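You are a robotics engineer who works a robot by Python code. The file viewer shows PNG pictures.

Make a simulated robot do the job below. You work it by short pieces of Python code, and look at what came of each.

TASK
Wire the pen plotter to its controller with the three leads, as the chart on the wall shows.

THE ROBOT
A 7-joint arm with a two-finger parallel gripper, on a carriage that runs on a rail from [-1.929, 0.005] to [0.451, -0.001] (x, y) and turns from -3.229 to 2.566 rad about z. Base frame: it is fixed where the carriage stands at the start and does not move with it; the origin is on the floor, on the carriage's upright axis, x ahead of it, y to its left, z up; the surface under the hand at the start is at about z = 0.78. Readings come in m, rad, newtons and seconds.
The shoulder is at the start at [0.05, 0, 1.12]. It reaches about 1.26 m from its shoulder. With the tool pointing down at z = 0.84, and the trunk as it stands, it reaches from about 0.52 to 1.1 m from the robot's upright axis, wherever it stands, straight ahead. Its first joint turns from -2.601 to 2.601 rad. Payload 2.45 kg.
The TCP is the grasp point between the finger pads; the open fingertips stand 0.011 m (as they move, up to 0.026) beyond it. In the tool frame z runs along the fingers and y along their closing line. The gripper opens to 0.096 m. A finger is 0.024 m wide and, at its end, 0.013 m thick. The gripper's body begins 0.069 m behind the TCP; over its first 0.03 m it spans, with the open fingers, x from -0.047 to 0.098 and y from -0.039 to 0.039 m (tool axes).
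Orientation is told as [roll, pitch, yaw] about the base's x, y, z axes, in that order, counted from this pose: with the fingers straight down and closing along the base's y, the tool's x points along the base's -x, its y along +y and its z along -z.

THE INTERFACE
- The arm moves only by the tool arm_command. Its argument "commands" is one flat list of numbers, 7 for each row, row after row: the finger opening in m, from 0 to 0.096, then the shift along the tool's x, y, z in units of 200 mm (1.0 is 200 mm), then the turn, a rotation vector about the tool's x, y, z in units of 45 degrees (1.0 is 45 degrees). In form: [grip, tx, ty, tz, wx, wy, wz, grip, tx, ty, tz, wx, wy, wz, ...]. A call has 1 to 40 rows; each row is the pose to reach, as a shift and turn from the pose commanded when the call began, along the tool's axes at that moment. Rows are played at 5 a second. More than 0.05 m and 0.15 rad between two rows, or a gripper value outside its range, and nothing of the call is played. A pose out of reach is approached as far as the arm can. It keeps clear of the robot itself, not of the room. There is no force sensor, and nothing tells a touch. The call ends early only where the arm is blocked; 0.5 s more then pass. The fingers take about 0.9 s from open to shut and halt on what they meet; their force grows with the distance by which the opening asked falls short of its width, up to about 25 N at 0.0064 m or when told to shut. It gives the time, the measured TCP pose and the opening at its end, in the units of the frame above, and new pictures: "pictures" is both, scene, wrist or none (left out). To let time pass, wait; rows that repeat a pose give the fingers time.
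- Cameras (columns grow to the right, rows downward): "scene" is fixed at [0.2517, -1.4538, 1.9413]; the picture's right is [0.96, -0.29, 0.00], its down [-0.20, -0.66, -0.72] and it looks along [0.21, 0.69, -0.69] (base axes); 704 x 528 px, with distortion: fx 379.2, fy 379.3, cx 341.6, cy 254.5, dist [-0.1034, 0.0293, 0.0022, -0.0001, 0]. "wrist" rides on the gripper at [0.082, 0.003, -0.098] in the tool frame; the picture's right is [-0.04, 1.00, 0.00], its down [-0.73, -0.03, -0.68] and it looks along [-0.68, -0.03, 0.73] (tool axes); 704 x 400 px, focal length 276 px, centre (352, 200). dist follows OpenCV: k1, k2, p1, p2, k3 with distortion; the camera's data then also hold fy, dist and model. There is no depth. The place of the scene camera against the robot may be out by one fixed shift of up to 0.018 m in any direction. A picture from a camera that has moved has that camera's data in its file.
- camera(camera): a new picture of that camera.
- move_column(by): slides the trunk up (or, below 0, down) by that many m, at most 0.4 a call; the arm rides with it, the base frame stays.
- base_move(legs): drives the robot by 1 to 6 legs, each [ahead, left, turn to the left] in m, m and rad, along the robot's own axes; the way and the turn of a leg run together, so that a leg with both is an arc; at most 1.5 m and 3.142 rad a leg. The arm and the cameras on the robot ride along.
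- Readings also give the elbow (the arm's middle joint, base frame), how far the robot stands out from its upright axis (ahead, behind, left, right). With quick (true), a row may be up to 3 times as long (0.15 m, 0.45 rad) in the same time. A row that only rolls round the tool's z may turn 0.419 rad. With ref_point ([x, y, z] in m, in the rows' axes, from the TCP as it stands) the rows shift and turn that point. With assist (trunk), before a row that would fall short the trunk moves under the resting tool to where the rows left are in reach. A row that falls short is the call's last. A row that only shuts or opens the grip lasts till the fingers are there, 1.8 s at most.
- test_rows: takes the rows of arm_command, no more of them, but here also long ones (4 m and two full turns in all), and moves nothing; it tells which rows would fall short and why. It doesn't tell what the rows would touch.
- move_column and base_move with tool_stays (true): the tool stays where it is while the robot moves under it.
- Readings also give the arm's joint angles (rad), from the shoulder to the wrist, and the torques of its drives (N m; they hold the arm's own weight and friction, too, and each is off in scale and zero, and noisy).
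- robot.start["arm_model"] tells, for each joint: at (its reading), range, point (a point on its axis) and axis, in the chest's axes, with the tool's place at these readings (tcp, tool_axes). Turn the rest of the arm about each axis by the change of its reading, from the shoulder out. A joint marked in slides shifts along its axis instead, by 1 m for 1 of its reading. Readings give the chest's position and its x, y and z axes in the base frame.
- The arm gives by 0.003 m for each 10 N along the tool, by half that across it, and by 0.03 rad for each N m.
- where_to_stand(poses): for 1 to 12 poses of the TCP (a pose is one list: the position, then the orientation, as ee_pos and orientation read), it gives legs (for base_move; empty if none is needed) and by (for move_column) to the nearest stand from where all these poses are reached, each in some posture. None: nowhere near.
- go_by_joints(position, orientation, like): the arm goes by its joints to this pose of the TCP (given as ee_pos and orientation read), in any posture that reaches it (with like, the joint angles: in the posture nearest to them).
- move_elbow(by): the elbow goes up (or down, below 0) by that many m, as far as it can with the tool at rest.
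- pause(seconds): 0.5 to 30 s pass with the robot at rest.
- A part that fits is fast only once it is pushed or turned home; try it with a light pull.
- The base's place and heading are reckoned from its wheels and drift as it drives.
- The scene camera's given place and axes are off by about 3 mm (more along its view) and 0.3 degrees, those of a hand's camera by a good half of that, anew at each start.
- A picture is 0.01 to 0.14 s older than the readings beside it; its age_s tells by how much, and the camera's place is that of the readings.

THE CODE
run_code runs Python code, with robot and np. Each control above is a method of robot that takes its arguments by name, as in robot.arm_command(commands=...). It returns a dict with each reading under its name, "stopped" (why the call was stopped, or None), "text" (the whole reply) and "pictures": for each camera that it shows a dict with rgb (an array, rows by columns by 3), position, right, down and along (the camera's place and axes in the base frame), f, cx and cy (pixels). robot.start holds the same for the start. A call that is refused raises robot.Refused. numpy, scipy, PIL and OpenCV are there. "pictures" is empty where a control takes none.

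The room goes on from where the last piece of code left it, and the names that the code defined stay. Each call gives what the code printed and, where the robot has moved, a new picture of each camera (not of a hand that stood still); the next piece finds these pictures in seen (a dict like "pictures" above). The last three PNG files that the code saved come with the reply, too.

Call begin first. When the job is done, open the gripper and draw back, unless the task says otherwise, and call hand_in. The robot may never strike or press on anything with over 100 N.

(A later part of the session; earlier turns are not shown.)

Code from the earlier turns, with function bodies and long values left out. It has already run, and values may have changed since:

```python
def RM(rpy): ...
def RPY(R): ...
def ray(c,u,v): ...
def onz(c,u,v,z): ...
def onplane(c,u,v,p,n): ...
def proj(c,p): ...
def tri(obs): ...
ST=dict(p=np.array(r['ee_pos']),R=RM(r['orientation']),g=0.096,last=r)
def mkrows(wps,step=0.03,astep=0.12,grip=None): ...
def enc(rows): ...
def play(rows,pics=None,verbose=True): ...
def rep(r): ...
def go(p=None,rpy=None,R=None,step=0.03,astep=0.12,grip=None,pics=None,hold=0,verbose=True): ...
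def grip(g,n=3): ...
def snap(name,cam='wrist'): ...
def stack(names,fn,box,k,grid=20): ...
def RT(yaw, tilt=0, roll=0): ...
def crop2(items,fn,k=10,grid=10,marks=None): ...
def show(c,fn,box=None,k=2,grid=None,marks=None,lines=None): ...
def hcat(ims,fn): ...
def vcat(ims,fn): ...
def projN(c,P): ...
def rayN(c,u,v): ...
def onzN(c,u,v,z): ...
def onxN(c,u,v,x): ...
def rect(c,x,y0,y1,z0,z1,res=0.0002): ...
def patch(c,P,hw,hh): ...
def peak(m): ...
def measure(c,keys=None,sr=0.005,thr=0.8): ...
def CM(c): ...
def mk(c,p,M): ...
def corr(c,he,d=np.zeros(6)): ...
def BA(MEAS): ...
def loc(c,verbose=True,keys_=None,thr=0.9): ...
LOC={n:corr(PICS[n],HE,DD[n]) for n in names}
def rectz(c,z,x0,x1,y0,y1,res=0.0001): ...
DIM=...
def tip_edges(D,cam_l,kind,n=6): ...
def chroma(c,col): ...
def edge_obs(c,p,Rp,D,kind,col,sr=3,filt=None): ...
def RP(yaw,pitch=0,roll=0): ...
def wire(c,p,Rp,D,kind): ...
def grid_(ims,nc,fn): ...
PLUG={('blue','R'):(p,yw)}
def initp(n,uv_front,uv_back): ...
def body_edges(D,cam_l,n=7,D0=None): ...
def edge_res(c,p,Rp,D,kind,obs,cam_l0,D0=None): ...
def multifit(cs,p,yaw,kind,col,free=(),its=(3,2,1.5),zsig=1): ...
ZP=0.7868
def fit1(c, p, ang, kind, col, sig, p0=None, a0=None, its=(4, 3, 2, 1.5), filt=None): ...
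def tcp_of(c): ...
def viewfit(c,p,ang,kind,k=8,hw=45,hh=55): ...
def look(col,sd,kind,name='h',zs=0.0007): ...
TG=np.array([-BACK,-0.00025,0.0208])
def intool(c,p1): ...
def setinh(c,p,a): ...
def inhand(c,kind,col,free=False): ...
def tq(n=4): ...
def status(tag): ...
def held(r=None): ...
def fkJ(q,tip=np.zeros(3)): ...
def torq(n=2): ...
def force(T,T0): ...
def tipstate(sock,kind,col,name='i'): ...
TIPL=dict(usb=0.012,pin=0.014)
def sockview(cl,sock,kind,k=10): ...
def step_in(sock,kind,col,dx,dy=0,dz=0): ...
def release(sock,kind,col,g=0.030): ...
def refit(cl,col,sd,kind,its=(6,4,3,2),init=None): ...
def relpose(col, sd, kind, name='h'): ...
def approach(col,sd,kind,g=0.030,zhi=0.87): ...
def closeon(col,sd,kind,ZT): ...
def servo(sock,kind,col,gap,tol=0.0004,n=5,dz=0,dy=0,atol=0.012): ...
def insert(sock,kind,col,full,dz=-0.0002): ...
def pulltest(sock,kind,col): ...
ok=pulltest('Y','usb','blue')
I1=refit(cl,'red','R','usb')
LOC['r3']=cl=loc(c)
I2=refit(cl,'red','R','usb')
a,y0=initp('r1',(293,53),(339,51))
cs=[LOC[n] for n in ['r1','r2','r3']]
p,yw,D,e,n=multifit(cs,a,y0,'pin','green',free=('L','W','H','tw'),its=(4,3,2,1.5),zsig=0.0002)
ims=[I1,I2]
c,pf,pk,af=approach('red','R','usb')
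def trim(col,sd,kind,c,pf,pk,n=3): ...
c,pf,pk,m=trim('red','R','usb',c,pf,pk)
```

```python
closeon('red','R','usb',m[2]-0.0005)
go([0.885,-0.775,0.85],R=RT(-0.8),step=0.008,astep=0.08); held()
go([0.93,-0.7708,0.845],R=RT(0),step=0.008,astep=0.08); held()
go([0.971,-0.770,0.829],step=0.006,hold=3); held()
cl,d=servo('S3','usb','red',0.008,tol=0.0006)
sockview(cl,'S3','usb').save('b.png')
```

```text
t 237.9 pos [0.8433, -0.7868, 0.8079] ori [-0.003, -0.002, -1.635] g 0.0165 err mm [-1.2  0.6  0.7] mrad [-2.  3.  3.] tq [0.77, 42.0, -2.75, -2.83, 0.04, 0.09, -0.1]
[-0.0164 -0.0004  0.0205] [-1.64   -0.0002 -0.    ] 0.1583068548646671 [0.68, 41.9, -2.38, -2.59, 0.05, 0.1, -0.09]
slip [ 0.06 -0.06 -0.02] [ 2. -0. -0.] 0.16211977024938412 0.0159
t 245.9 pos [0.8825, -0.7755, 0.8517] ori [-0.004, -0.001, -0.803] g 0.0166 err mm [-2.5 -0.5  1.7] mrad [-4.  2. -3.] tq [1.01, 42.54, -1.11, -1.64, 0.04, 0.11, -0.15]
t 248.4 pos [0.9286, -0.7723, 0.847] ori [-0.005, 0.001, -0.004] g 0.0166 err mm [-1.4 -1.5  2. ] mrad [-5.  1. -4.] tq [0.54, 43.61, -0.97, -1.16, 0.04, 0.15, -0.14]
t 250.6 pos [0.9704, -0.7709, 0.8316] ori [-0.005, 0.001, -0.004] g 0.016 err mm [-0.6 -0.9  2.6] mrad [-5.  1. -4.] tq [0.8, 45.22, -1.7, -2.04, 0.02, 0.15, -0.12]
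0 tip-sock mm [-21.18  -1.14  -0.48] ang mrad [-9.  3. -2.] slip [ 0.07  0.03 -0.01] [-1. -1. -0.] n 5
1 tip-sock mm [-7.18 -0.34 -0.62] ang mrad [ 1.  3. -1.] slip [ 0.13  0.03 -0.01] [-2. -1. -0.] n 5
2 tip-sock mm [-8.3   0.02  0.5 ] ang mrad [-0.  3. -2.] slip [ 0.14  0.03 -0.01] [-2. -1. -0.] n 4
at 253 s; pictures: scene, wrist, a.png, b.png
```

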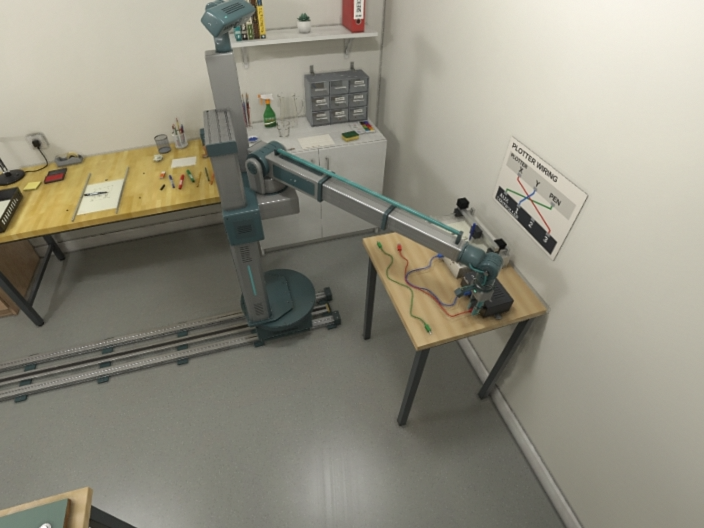

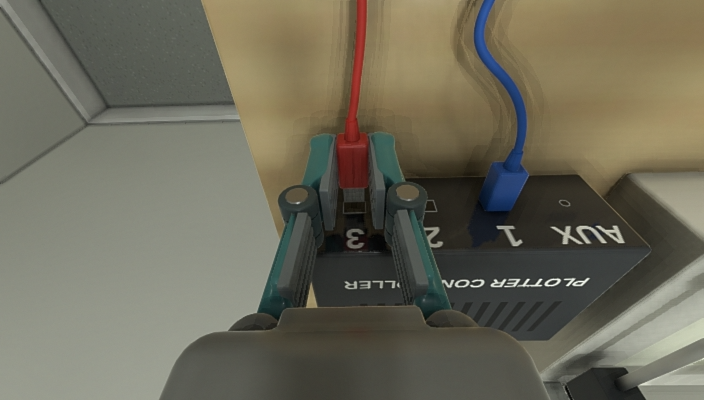

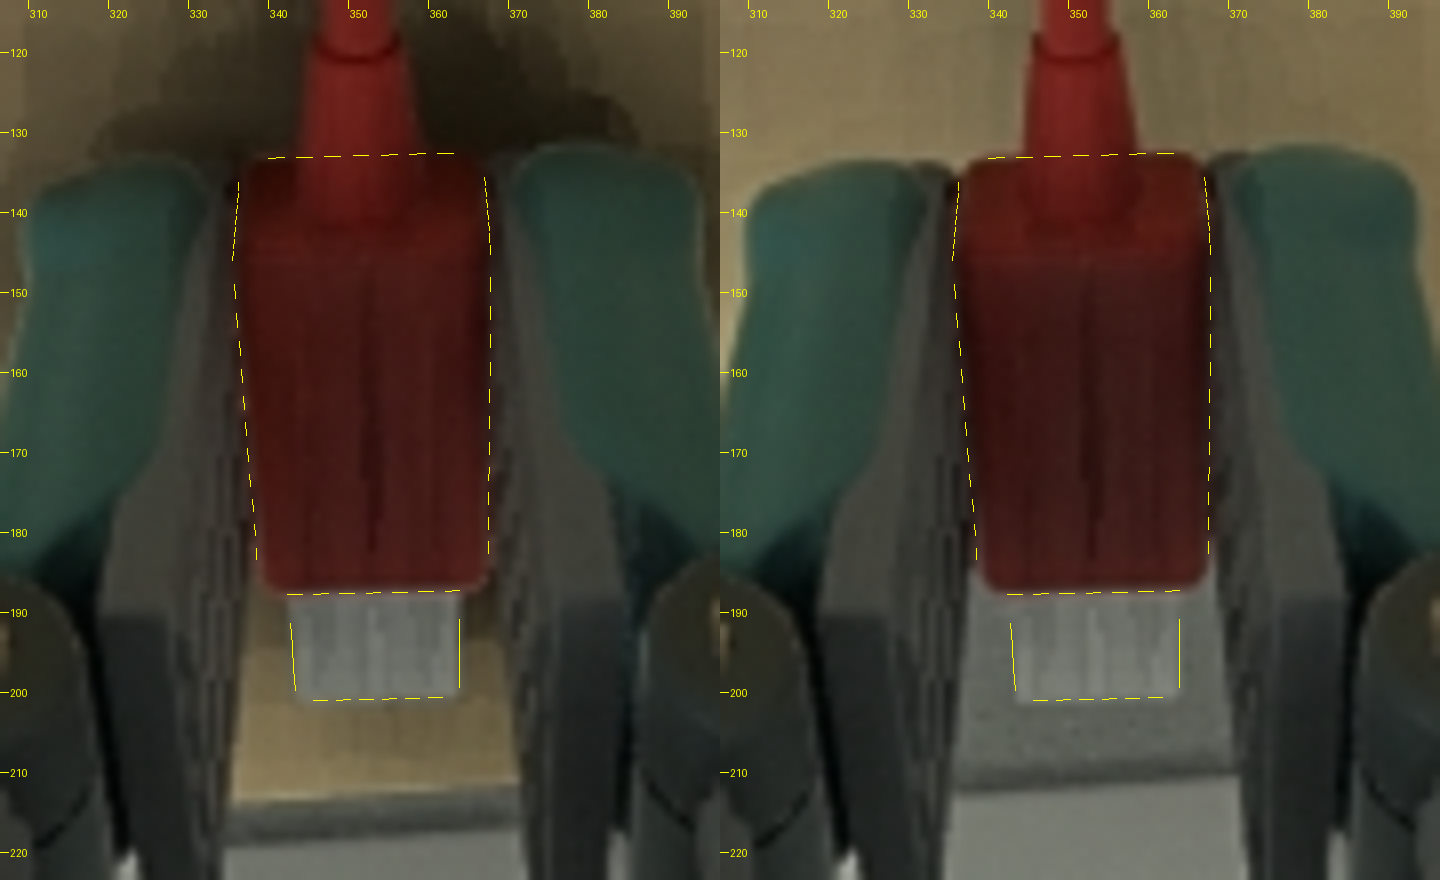

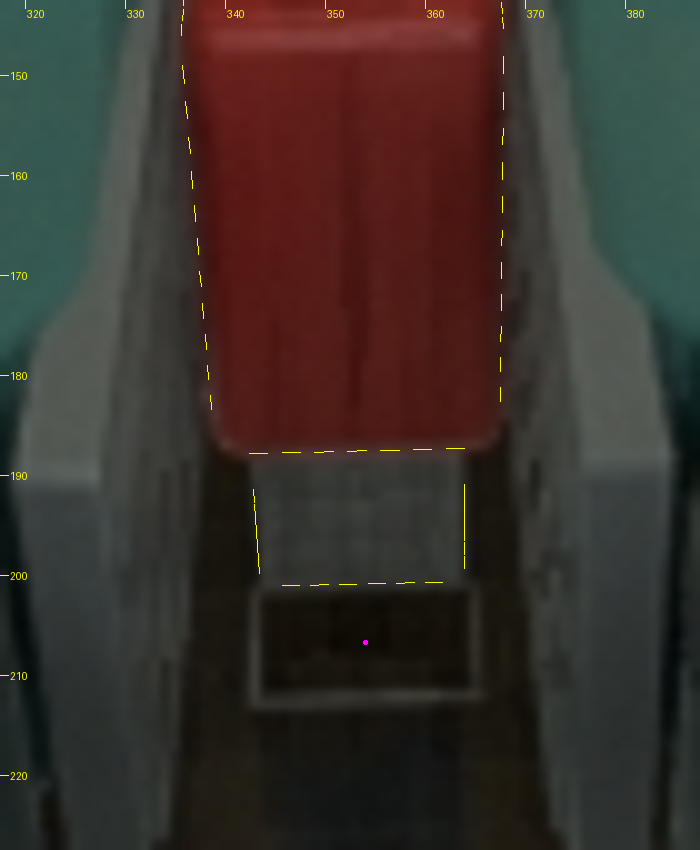

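```python
cl,d,F,ok=insert('S3','usb','red',0.012,dz=0); print(ok)
sockview(cl,'S3','usb').save('a.png')
if ok:
    ok=pulltest('S3','usb','red'); print(ok)
```

```text
0 tip-sock mm [-8.3   0.03  0.5 ] ang mrad [-0.  3. -2.] slip [ 0.12  0.03 -0.01] [-1. -1. -0.] n 4
1 tip-sock mm [-2.71  0.42 -0.77] ang mrad [ 1.  2. -2.] slip [ 0.12  0.06 -0.01] [-0. -0. -1.] n 5
2 tip-sock mm [-2.83  0.43  0.31] ang mrad [ 0.  2. -2.] slip [ 0.15  0.12 -0.01] [ 3. -0. -0.] n 5
cmd [ 0.9908 -0.7694  0.8299] tip-sock [-1.38  1.05  0.15] ang [ 1.  2. -2.] slip [ 0.1   0.06 -0.02] F [-0.   0.1  0. ] n 5
cmd [ 0.9923 -0.7699  0.8298] tip-sock [ 0.23 -0.42  0.05] ang [ 1.  3. -2.] slip [ 0.19  0.21 -0.01] F [ 0.  -0.1  0.3] n 5
cmd [ 0.9938 -0.7699  0.8298] tip-sock [ 1.52 -0.06  0.14] ang [ 1.  3. -1.] slip [ 0.14  0.04 -0.01] F [ 1.7 -0.   0.5] n 5
cmd [ 0.9953 -0.7699  0.8298] tip-sock [2.04 0.01 0.22] ang [ 0.  4. -2.] slip [ 0.07  0.05 -0.02] F [2.8 0.2 0.4] n 5
cmd [ 0.9968 -0.7699  0.8297] tip-sock [2.88 0.05 0.16] ang [-0.  5. -2.] slip [ 0.01  0.04 -0.02] F [4.1 0.8 0.7] n 5
cmd [ 0.9983 -0.77    0.8297] tip-sock [4.95 0.05 0.23] ang [ 0.  5. -2.] slip [ 0.1   0.09 -0.01] F [3.2 0.5 0.8] n 5
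cmd [ 0.9998 -0.77    0.8296] tip-sock [ 5.77 -0.01  0.17] ang [1. 2. 6.] slip [ 0.11  0.03 -0.01] F [ 5.2 -0.1  1.4] n 5
cmd [ 1.0013 -0.77    0.8295] tip-sock [ 6.46 -0.12  0.18] ang [0. 3. 6.] slip [ 0.15 -0.05 -0.02] F [7.6 0.1 1.3] n 5
cmd [ 1.0028 -0.77    0.8294] tip-sock [ 6.77 -0.17  0.18] ang [0. 3. 6.] slip [ 0.14  0.03 -0.02] F [ 8.5  0.3 -0.7] n 5
cmd [ 1.0043 -0.7701  0.8294] tip-sock [ 7.17 -0.24  0.17] ang [-2.  8.  5.] slip [ 0.1  -0.02 -0.02] F [10.2  1.4  1.5] n 5
cmd [ 1.0058 -0.7702  0.8293] tip-sock [ 7.71 -0.29  0.17] ang [-2.  8.  6.] slip [ 0.09 -0.02 -0.02] F [12.1  1.3 -0.4] n 5
cmd [ 1.0073 -0.7703  0.8294] tip-sock [10.97 -0.32  0.22] ang [-1.  5.  5.] slip [-0.08  0.1  -0.02] F [ 9.1  0.5 -0.6] n 5
cmd [ 1.0088 -0.7703  0.8294] tip-sock [11.73 -0.38  0.26] ang [-2.  5.  5.] slip [ 0.06  0.07 -0.02] F [10.   0.9 -0.3] n 6
cmd [ 1.0103 -0.7704  0.8294] tip-sock [11.76 -0.38  0.26] ang [-3.  7.  6.] slip [ 0.03  0.08 -0.02] F [12.8  0.9 -0.2] n 6
cmd [ 1.0118 -0.7705  0.8294] tip-sock [11.8  -0.39  0.23] ang [-2.  9.  6.] slip [ 0.07  0.05 -0.02] F [14.7  0.6  0.3] n 6
True
cmd [ 1.0058 -0.7705  0.8294] tip-sock [11.77 -0.4   0.28] ang [-1.  1.  6.] slip [ 0.01  0.07 -0.02] F [ 4.7 -0.8 -0.6] n 6
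cmd [ 1.0048 -0.7705  0.8295] tip-sock [11.76 -0.4   0.29] ang [-1. -1.  5.] slip [ 0.07  0.08 -0.01] F [ 2.8 -0.6 -1.2] n 6
cmd [ 1.0038 -0.7705  0.8296] tip-sock [11.83 -0.36  0.21] ang [ 1. -5.  6.] slip [ 0.08  0.06 -0.02] F [ 0.2 -1.9 -1.9] n 6
cmd [ 1.0028 -0.7705  0.8297] tip-sock [11.87 -0.36  0.19] ang [ 1. -6.  7.] slip [ 0.08  0.04 -0.01] F [-2.3 -2.1  0.1] n 6
cmd [ 1.0018 -0.7705  0.8297] tip-sock [11.84 -0.36  0.22] ang [ 1. -6.  6.] slip [ 0.06  0.1  -0.02] F [-2.5 -2.3  0.2] n 6
cmd [ 1.0008 -0.7705  0.8297] tip-sock [11.71 -0.39  0.31] ang [  2. -11.   6.] slip [ 0.09  0.08 -0.02] F [-6.2 -2.7 -0.1] n 6
cmd [ 1.0036 -0.7705  0.8297] tip-sock [11.76 -0.36  0.19] ang [ 2. -5.  7.] slip [ 0.04  0.09 -0.02] F [-0.8 -2.7  0.2] n 6
True
at 284 s; pictures: scene, wrist, a.png
```

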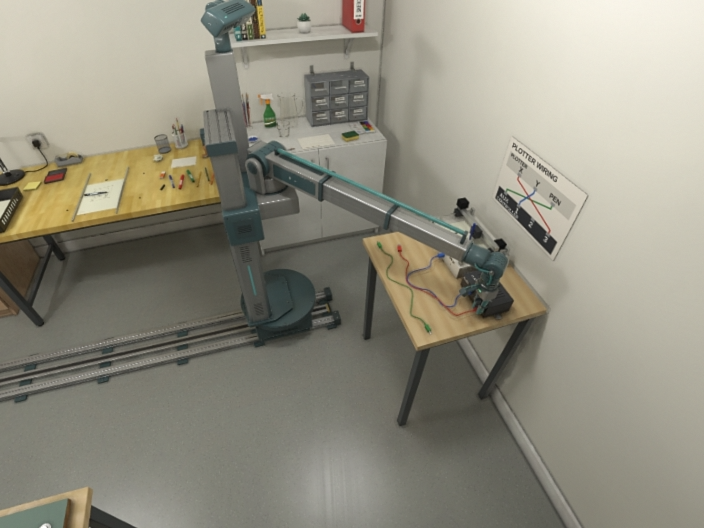

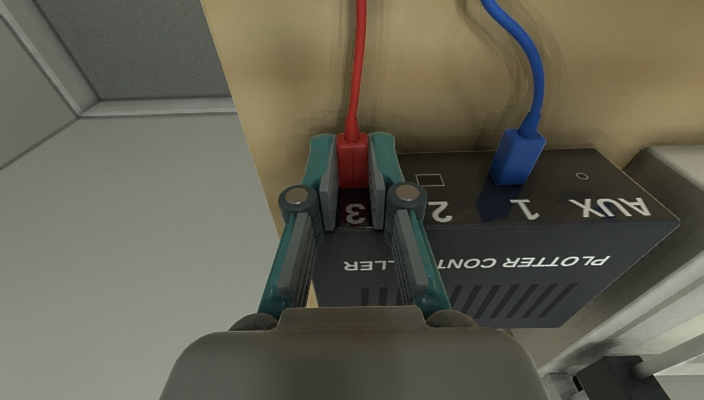

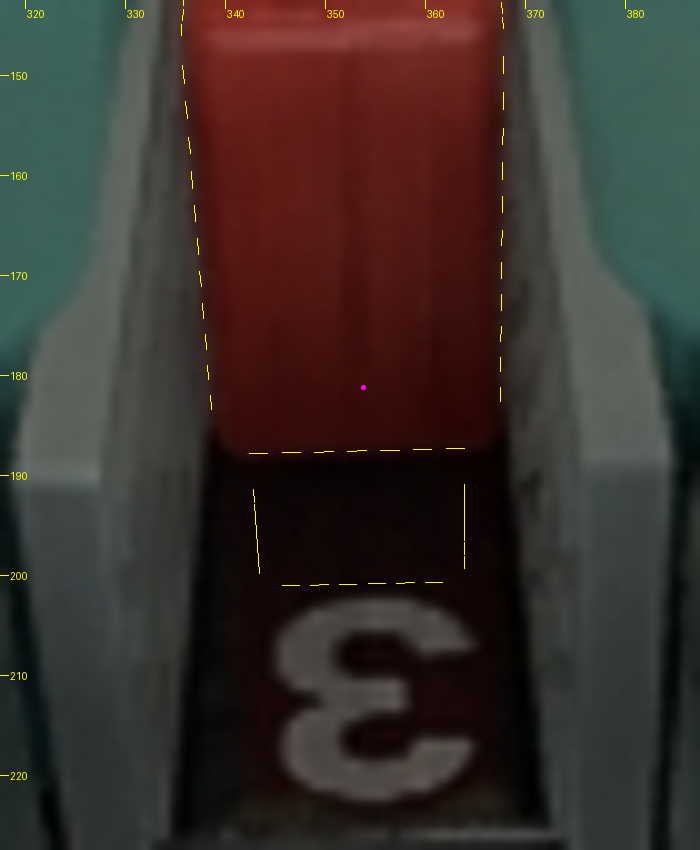

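```python
release('S3','usb','red').save('a.png')
go([0.95,-0.74,0.89],verbose=False)
go([0.86,-0.42,0.89],R=RT(0,0),verbose=False)
go([0.86,-0.39,0.86],hold=3); c=snap('l2'); LOC['l2']=cl=loc(c); show(c,'b.png',grid=20)
```

```text
t 284.6 pos [1.0031, -0.7727, 0.8315] ori [-0.003, -0.004, 0.007] g 0.0301 err mm [-0.5 -2.2  1.8] mrad [-5. -2. -0.] tq [0.57, 45.63, -1.63, -2.03, 0.05, 0.12, -0.07]
loc [-0.2  0.1  0.1  0.4 -0.2  0.1] ['AUX', 'lAUX', 'lS1', 'lS3'] max e 0.08
plug front - socket mm [-0.21 -0.2   0.01] [-0.0013  0.0001  0.0001] 0.15218488874275363 45
t 291.8 pos [0.8587, -0.3904, 0.8598] ori [-0.001, 0.001, -0.002] g 0.0301 err mm [-1.3 -0.4 -0.2] mrad [-1.  1. -2.] tq [1.1, 27.65, -1.61, -2.03, 0.12, 0.13, -0.09]
loc [-0.7 -0.8 -0.7  1.1  0.5  0.1] ['X', 'PEN', 'lPEN', 'AUX', 'lAUX', 'lS1'] max e 0.07
at 292 s; pictures: scene, wrist, a.png, b.png
```

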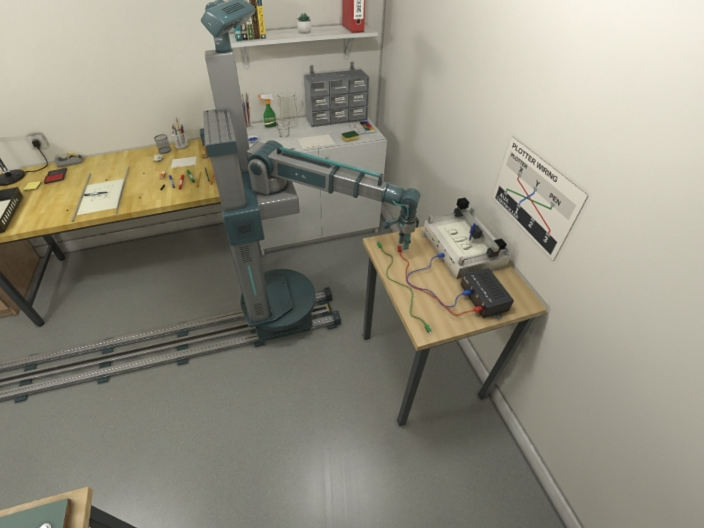

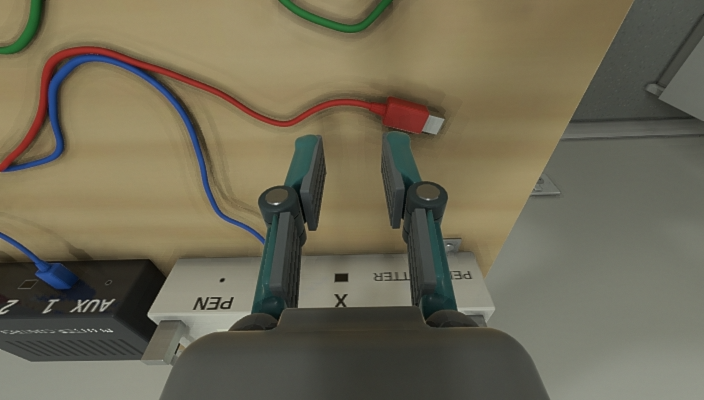

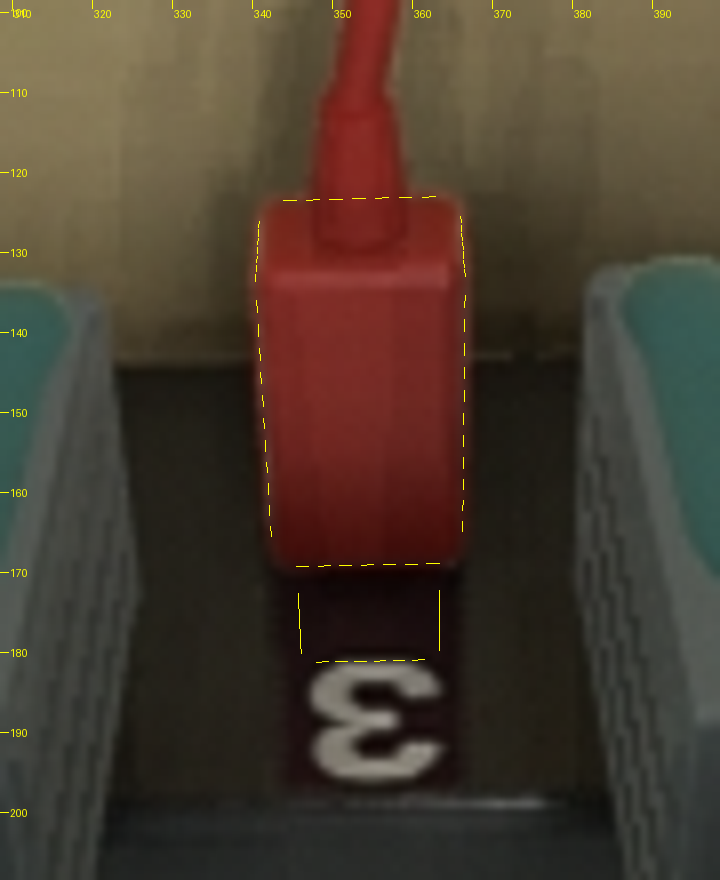

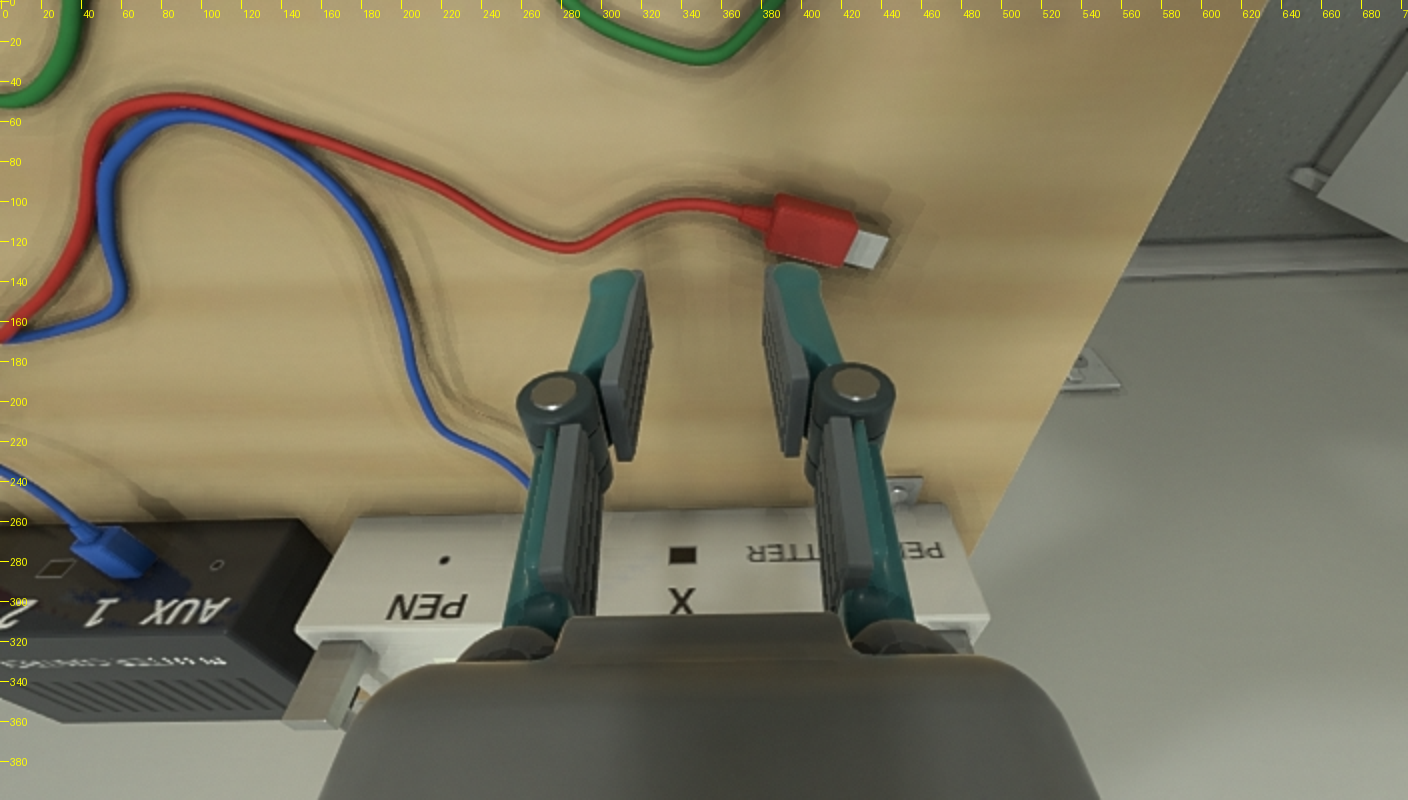

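```python
a,y0=initp('l2',(424,119),(386,110))
I1=refit(cl,'red','L','usb',init=(a,y0))
I1=refit(cl,'red','L','usb',its=(3,2,1.5))
c,pf,pk,af=approach('red','L','usb')
c,pf,pk,m=trim('red','L','usb',c,pf,pk)
hcat([I1,viewfit(c,pf,af,'usb')],'a.png')
```

```text
refit [ 0.8667 -0.343   0.7868] [ 1.2715 -0.0002  0.    ] 0.1 62 was [ 0.863  -0.3441  0.7868] 1.2927
refit [ 0.8667 -0.343   0.7868] [ 1.2715 -0.0002  0.    ] 0.1 62 was [ 0.8667 -0.343   0.7868] 1.2715
n 1 size-based [-18.38  -0.37  38.06] known-based [-19.39  -0.4   39.45] off-ray [ 0.3 -0.5 -0.3] dyaw 0.0043 e 0.14 tcp [ 0.8603 -0.3608  0.8266] ee [ 0.8591 -0.3601  0.8261]
n 0 size-based [-15.53   0.96  22.27] known-based [-16.26   0.95  23.19] off-ray [ 1.4 -0.2  0.2] dyaw -0.0048 e 0.08 tcp [ 0.8616 -0.3586  0.8098] ee [ 0.8622 -0.3574  0.8118]
n 0 size-based [-15.75  -0.32  20.27] known-based [-16.63  -0.34  21.35] off-ray [ 0.8 -0.3 -0. ] dyaw -0.0046 e 0.08 tcp [ 0.8608 -0.3584  0.8083] ee [ 0.8603 -0.3559  0.808 ]
m [-16.5883  -0.328   21.2858] [0.6, 27.18, -3.92, -4.28, 0.03, 0.11, -0.11]
at 299 s; pictures: scene, wrist, a.png
```

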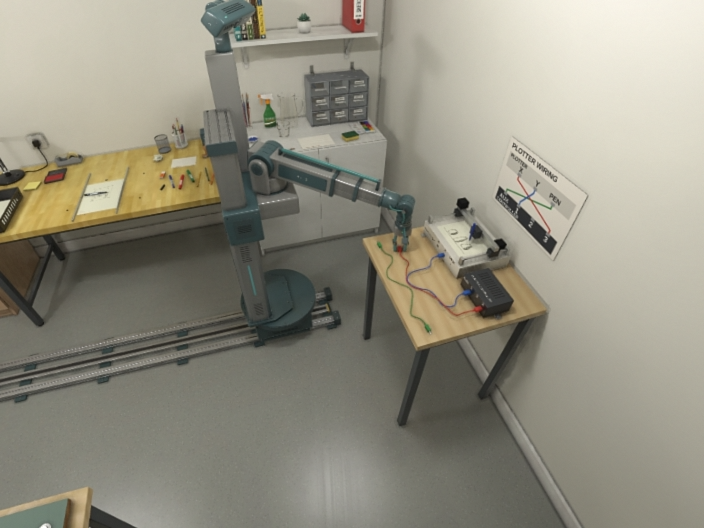

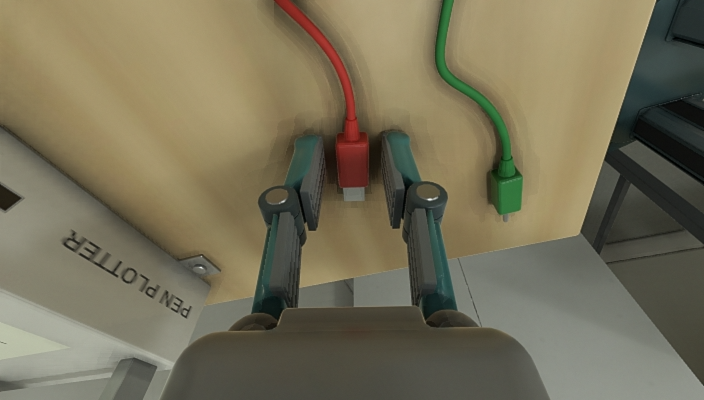

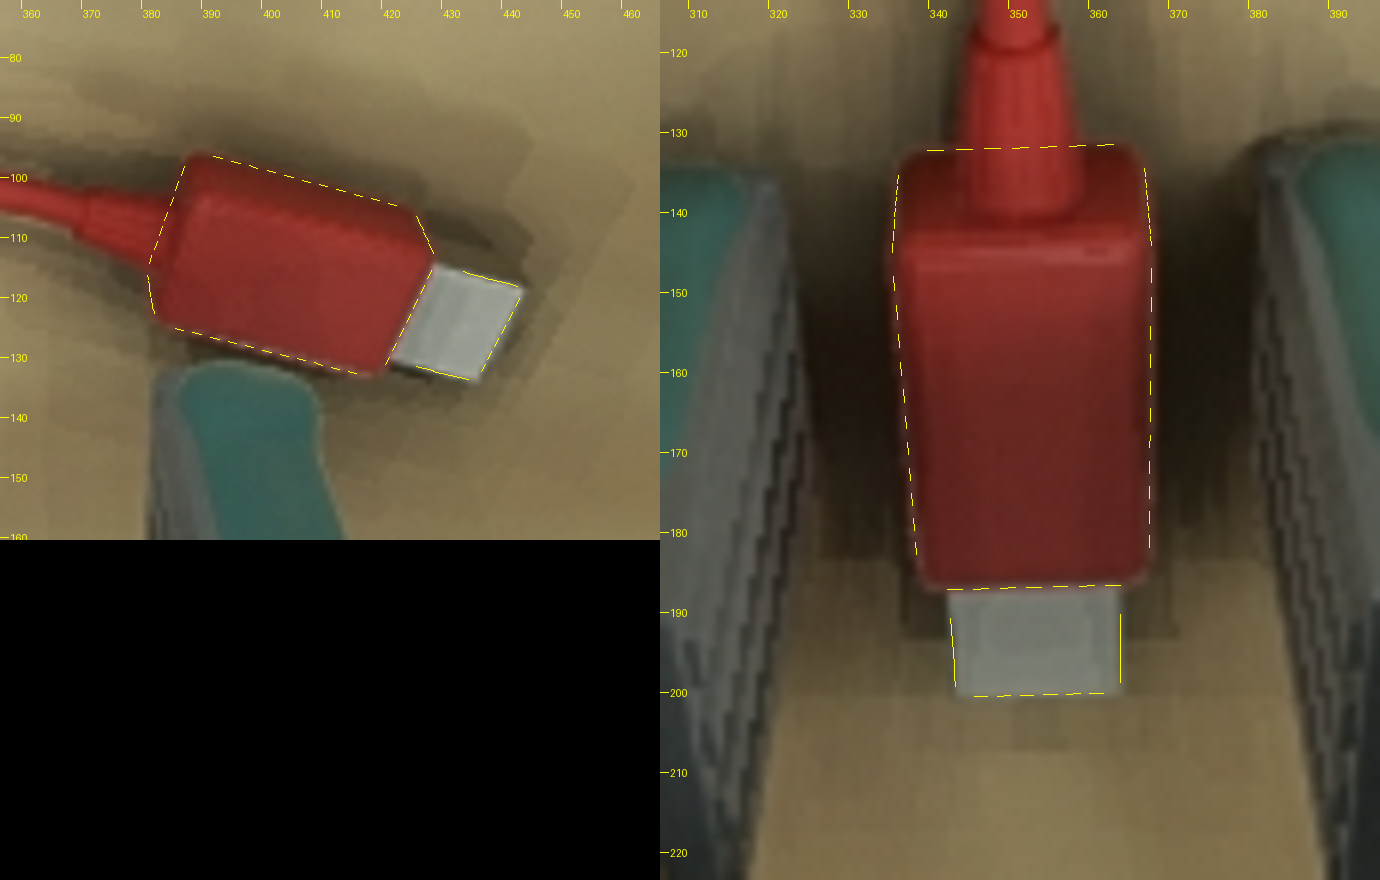

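```python
closeon('red','L','usb',m[2]-0.0005)
go([0.89,-0.39,0.85],R=RT(0.65),step=0.008,astep=0.08); held()
go([0.93,-0.4075,0.845],R=RT(0),step=0.008,astep=0.08); held()
go([0.971,-0.4075,0.830],step=0.006,hold=3); held()
cl,d=servo('X','usb','red',0.008,tol=0.0006)
sockview(cl,'X','usb').save('b.png')
```

```text
t 300.4 pos [0.8603, -0.3559, 0.808] ori [0.001, 0.003, 1.277] g 0.0161 err mm [-1.6  0.   0.7] mrad [-3.  2.  1.] tq [0.56, 27.28, -3.97, -4.34, 0.05, 0.12, -0.08]
[-0.0163 -0.0002  0.0207] [ 1.2748 -0.0003  0.0002] 0.09629602220347809 [0.58, 27.2, -4.01, -4.24, 0.07, 0.12, -0.08]
slip [ 0.01 -0.01  0.  ] [-1. -0.  0.] 0.12349116555088412 0.0161
t 307.8 pos [0.8892, -0.3928, 0.8514] ori [0.002, 0.0, 0.648] g 0.0161 err mm [-0.8 -2.8  1.4] mrad [ 2.  1. -2.] tq [0.27, 28.94, -1.64, -1.83, -0.04, 0.16, -0.05]
t 310.0 pos [0.9295, -0.4084, 0.8466] ori [0.002, -0.001, -0.002] g 0.0161 err mm [-0.5 -0.9  1.6] mrad [ 2. -1. -2.] tq [0.28, 30.66, -2.09, -2.62, 0.09, 0.18, -0.02]
t 312.3 pos [0.9709, -0.4088, 0.8308] ori [0.002, -0.001, 0.0] g 0.0161 err mm [-0.1 -1.3  0.8] mrad [ 2. -1.  0.] tq [0.5, 33.08, -2.61, -2.87, 0.06, 0.08, -0.11]
0 tip-sock mm [-21.76  -1.28  -1.31] ang mrad [ 1. -2.  2.] slip [-0.03  0.06  0.01] [ 7. -0.  0.] n 5
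1 tip-sock mm [-7.62  0.05  0.91] ang mrad [ 1. -2.  2.] slip [-0.    0.06  0.  ] [ 7. -1.  0.] n 4
2 tip-sock mm [-8.28  1.08 -0.12] ang mrad [ 1. -3.  2.] slip [-0.02  0.06  0.  ] [ 7. -0.  1.] n 4
3 tip-sock mm [-7.52 -0.   -0.17] ang mrad [ 1. -3.  2.] slip [0.03 0.05 0.  ] [ 7. -1.  0.] n 4
at 316 s; pictures: scene, wrist, a.png, b.png
```

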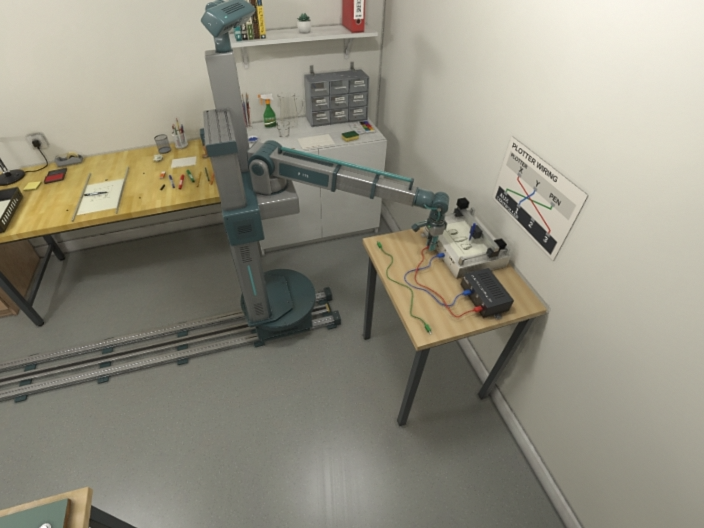

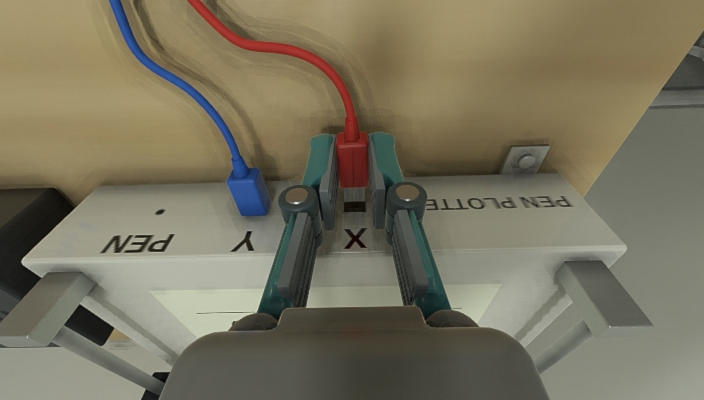

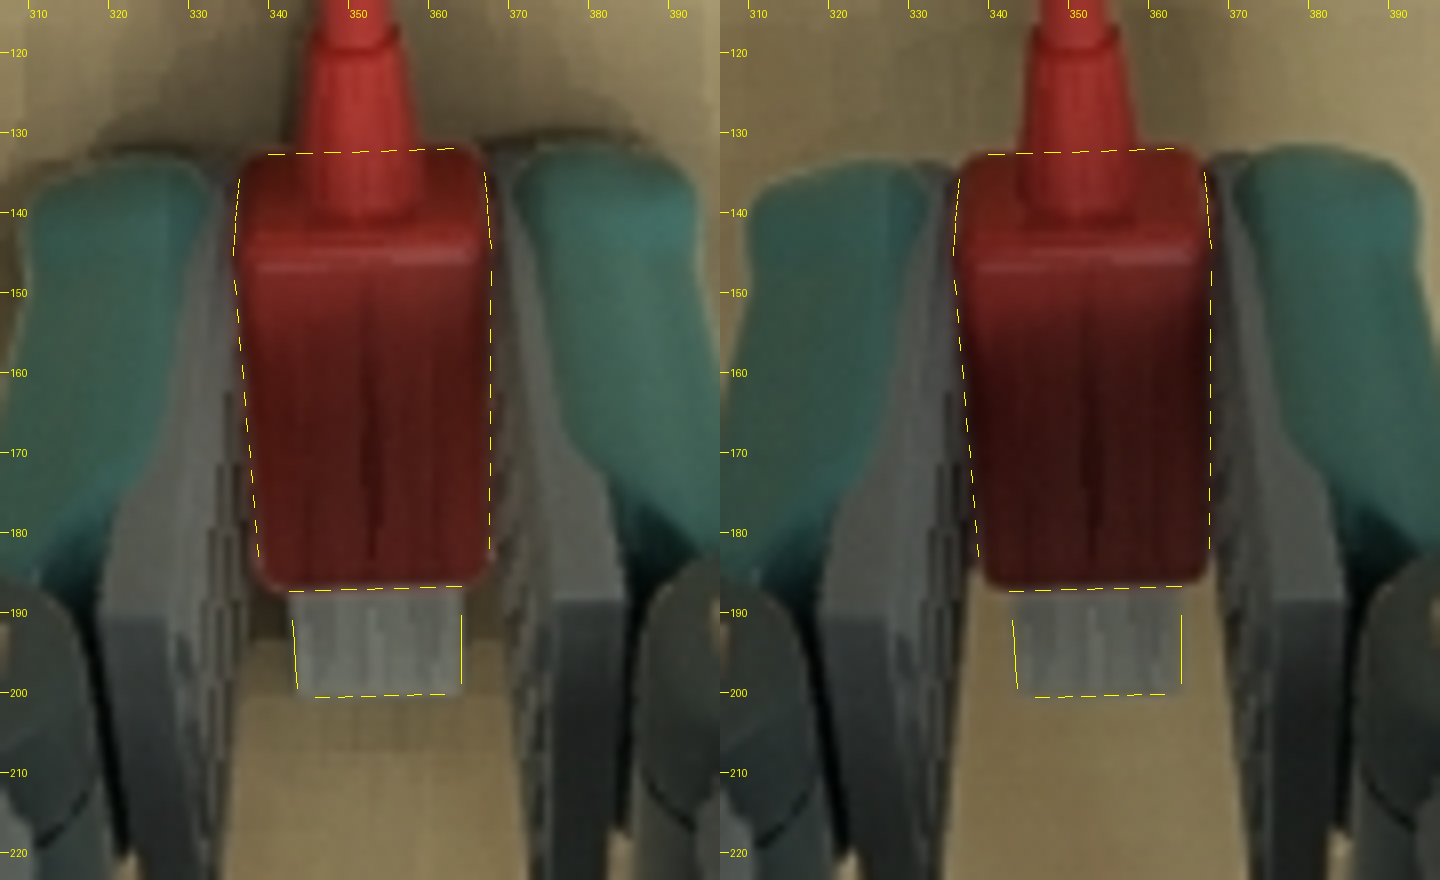

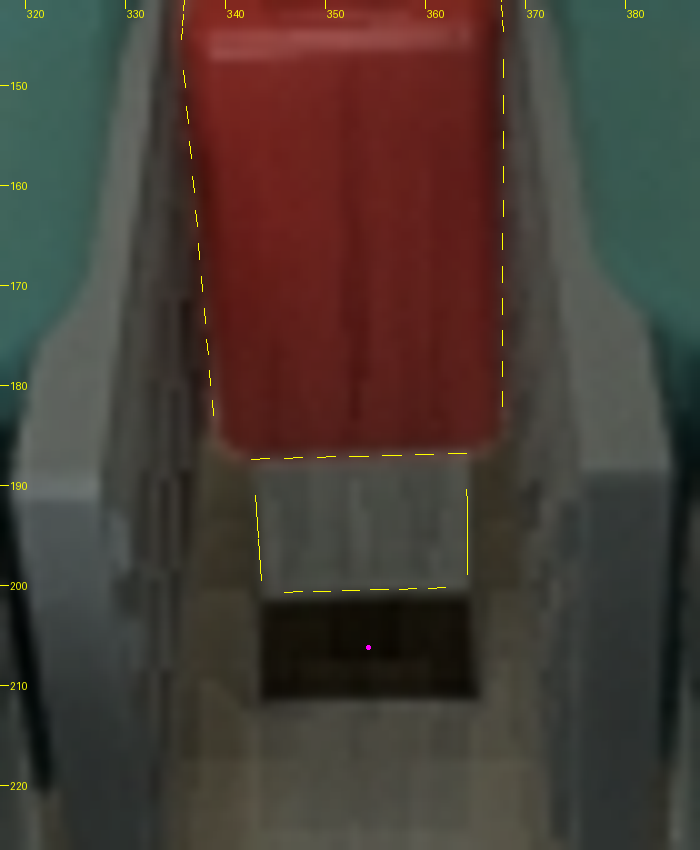

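```python
cl,d,F,ok=insert('X','usb','red',0.012,dz=-0.0001); print(ok)
sockview(cl,'X','usb').save('a.png')
if ok:
    ok=pulltest('X','usb','red'); print(ok)
```

```text
0 tip-sock mm [-7.52  0.   -0.17] ang mrad [ 1. -3.  2.] slip [-0.01  0.06  0.01] [ 7. -1.  0.] n 4
1 tip-sock mm [-3.15 -0.02 -0.31] ang mrad [ 0. -3.  2.] slip [0.02 0.05 0.  ] [ 7. -0.  1.] n 4
cmd [ 0.9912 -0.4071  0.8309] tip-sock [-1.42 -0.59 -0.25] ang [ 1. -3.  3.] slip [-0.03  0.04  0.  ] F [ 0.  -0.   0.3] n 4
cmd [ 0.9927 -0.4068  0.8309] tip-sock [ 0.    0.03 -0.47] ang [-0. -3.  1.] slip [-0.06  0.05 -0.  ] F [ 0.1 -0.   0.2] n 4
cmd [ 0.9942 -0.4068  0.8309] tip-sock [ 1.46 -0.52 -0.15] ang [ 1. -2.  2.] slip [-0.05  0.04  0.  ] F [0.4 0.1 0.9] n 4
cmd [ 0.9957 -0.4068  0.8308] tip-sock [ 2.57  0.06 -0.26] ang [-1. -1.  1.] slip [-0.21  0.08 -0.02] F [2.3 1.2 0.4] n 4
cmd [ 0.9972 -0.4069  0.8308] tip-sock [ 3.29  0.1  -0.2 ] ang [-1.  1.  1.] slip [-0.14  0.09 -0.01] F [4.  1.7 0.7] n 4
cmd [ 0.9987 -0.4071  0.8307] tip-sock [ 5.54  0.07 -0.26] ang [-1. -0.  1.] slip [-0.13  0.06 -0.01] F [3.2 1.1 0.6] n 4
cmd [ 1.0002 -0.4071  0.8307] tip-sock [ 5.86  0.03 -0.21] ang [1. 4. 4.] slip [-0.15  0.08 -0.01] F [ 3.8 -0.4  4. ] n 4
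cmd [ 1.0017 -0.4071  0.8305] tip-sock [ 6.42 -0.12 -0.2 ] ang [2. 3. 4.] slip [-0.1   0.03 -0.01] F [ 4.7 -0.3  1.8] n 4
cmd [ 1.0032 -0.4071  0.8303] tip-sock [ 6.92 -0.22 -0.24] ang [-0.  4.  2.] slip [-0.12  0.05 -0.01] F [6.6 0.5 2. ] n 4
cmd [ 1.0047 -0.4071  0.8302] tip-sock [ 7.57 -0.23 -0.24] ang [-0.  8.  3.] slip [-0.13  0.06 -0.01] F [8.7 0.9 2.3] n 4
cmd [ 1.0062 -0.4072  0.83  ] tip-sock [ 8.1  -0.28 -0.26] ang [0. 9. 3.] slip [-0.14  0.01 -0.01] F [10.1  0.6  2.7] n 4
cmd [ 1.0077 -0.4072  0.8298] tip-sock [10.87 -0.21 -0.26] ang [-1.  8.  1.] slip [-0.06  0.02 -0.  ] F [8.2 0.7 2.5] n 4
cmd [ 1.0092 -0.4073  0.8296] tip-sock [12.34 -0.17 -0.24] ang [-3.  5. -1.] slip [-0.17 -0.04 -0.  ] F [ 8.7  1.8 -0.5] n 4
cmd [ 1.0107 -0.4074  0.8296] tip-sock [12.46 -0.19 -0.38] ang [-2.  8.  0.] slip [-0.16 -0.01 -0.01] F [10.6  0.5  0. ] n 4
cmd [ 1.0122 -0.4075  0.8296] tip-sock [12.46 -0.19 -0.37] ang [-1. 10.  2.] slip [-0.16  0.   -0.01] F [12.6 -0.1  0.6] n 4
cmd [ 1.0137 -0.4075  0.8295] tip-sock [12.54 -0.21 -0.36] ang [-1. 12.  3.] slip [-0.18  0.02 -0.01] F [16.3 -0.9  1.5] n 4
True
cmd [ 1.0077 -0.4075  0.8295] tip-sock [12.53 -0.22 -0.35] ang [-1.  4.  1.] slip [-0.19 -0.   -0.  ] F [ 6.5 -0.9 -0. ] n 4
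cmd [ 1.0067 -0.4075  0.8295] tip-sock [12.49 -0.2  -0.28] ang [-1.  1.  1.] slip [-0.17 -0.01 -0.01] F [ 4.4 -0.8 -0.9] n 4
cmd [ 1.0057 -0.4075  0.8296] tip-sock [12.47 -0.2  -0.27] ang [-1. -1.  0.] slip [-0.18 -0.02 -0.01] F [ 2.6 -0.4 -1.2] n 4
cmd [ 1.0047 -0.4075  0.8297] tip-sock [12.35 -0.15 -0.19] ang [-1. -4. -0.] slip [-0.19 -0.02 -0.01] F [ 0.5  0.  -2.6] n 4
cmd [ 1.0037 -0.4075  0.8299] tip-sock [12.42 -0.17 -0.19] ang [ 0. -6.  1.] slip [-0.21  0.02 -0.01] F [-2.6 -2.1 -0.1] n 4
cmd [ 1.0027 -0.4075  0.8299] tip-sock [12.4  -0.17 -0.19] ang [ 0. -7.  0.] slip [-0.2  -0.02 -0.  ] F [-4.4 -2.1 -0.7] n 4
cmd [ 1.0055 -0.4075  0.8299] tip-sock [12.28 -0.16 -0.2 ] ang [ 2. -2.  2.] slip [-0.18 -0.03  0.  ] F [-1.2 -2.9  0. ] n 4
True
at 347 s; pictures: scene, wrist, a.png
```

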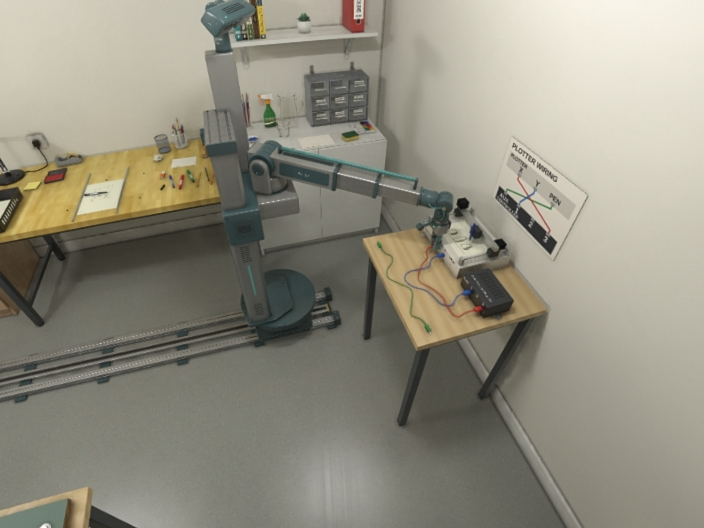

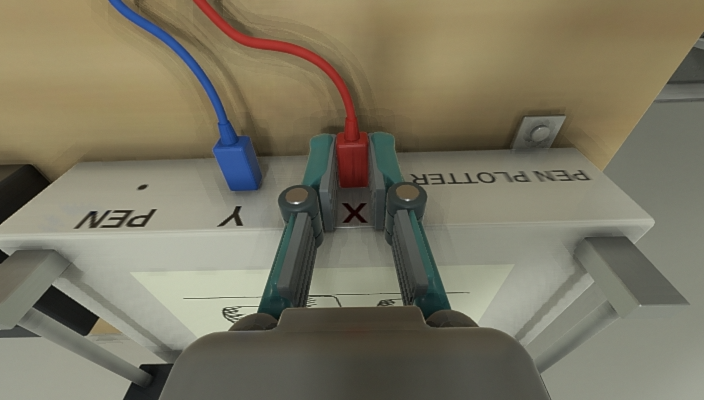

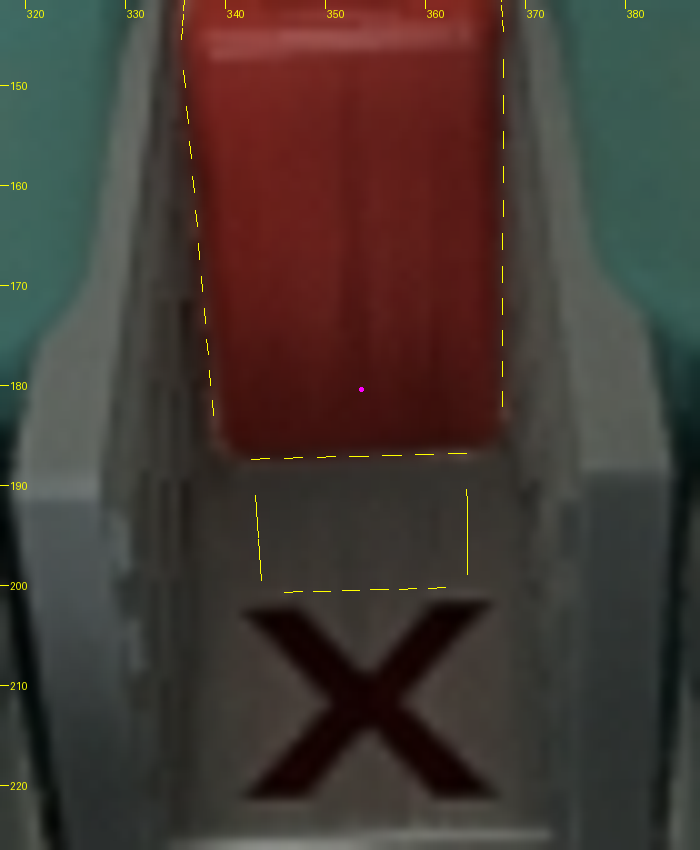

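```python
release('X','usb','red').save('a.png')
go([0.95,-0.44,0.90],verbose=False)
go([0.84,-0.60,0.98],R=RT(0,-0.35),hold=2); c=snap('o3'); cl=loc(c); show(c,'b.png')
go([0.83,-0.75,0.87],R=RT(0,0),hold=3); c=snap('r4'); LOC['r4']=cl=loc(c)
refit(cl,'green','R','pin').save('c.png')
```

```text
t 347.9 pos [1.0049, -0.4086, 0.8315] ori [0.001, 0.0, 0.003] g 0.0303 err mm [-0.6 -1.1  1.6] mrad [1. 0. 3.] tq [0.63, 34.29, -2.35, -2.12, 0.06, 0.1, -0.08]
loc [-0.3 -0.9  0.1 -1.1 -0.3  0.9] ['lX', 'PEN', 'lPEN'] max e 0.05
plug front - socket mm [-0.1  -0.17 -0.  ] [0.0049 0.     0.0001] 0.10211976180849612 45
t 353.4 pos [0.8394, -0.6018, 0.9812] ori [0.002, 0.345, 0.004] g 0.0303 err mm [-0.6 -1.8  1.2] mrad [ 2. -5.  3.] tq [0.26, 36.4, 2.94, 2.58, -0.45, -0.12, -0.07]
loc [-0.2 -0.9 -0.3  0.1  0.2 -0.9] ['lAUX', 'lS3'] max e 0.03
t 355.5 pos [0.8281, -0.7511, 0.8716] ori [0.001, -0.004, 0.002] g 0.0303 err mm [-1.9 -1.1  1.6] mrad [ 1. -4.  2.] tq [0.5, 40.24, -0.35, -0.72, 0.02, 0.17, -0.07]
loc [-0.7  0.7 -0.6  0.2  0.5  0.4] ['PEN', 'lPEN', 'S2'] max e 0.02
refit [ 0.7957 -0.7933  0.7868] [-1.5403  0.0001 -0.0004] 0.17 48 was [ 0.7958 -0.7933  0.787 ] -1.5445
at 356 s; pictures: scene, wrist, a.png, b.png, c.png
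```

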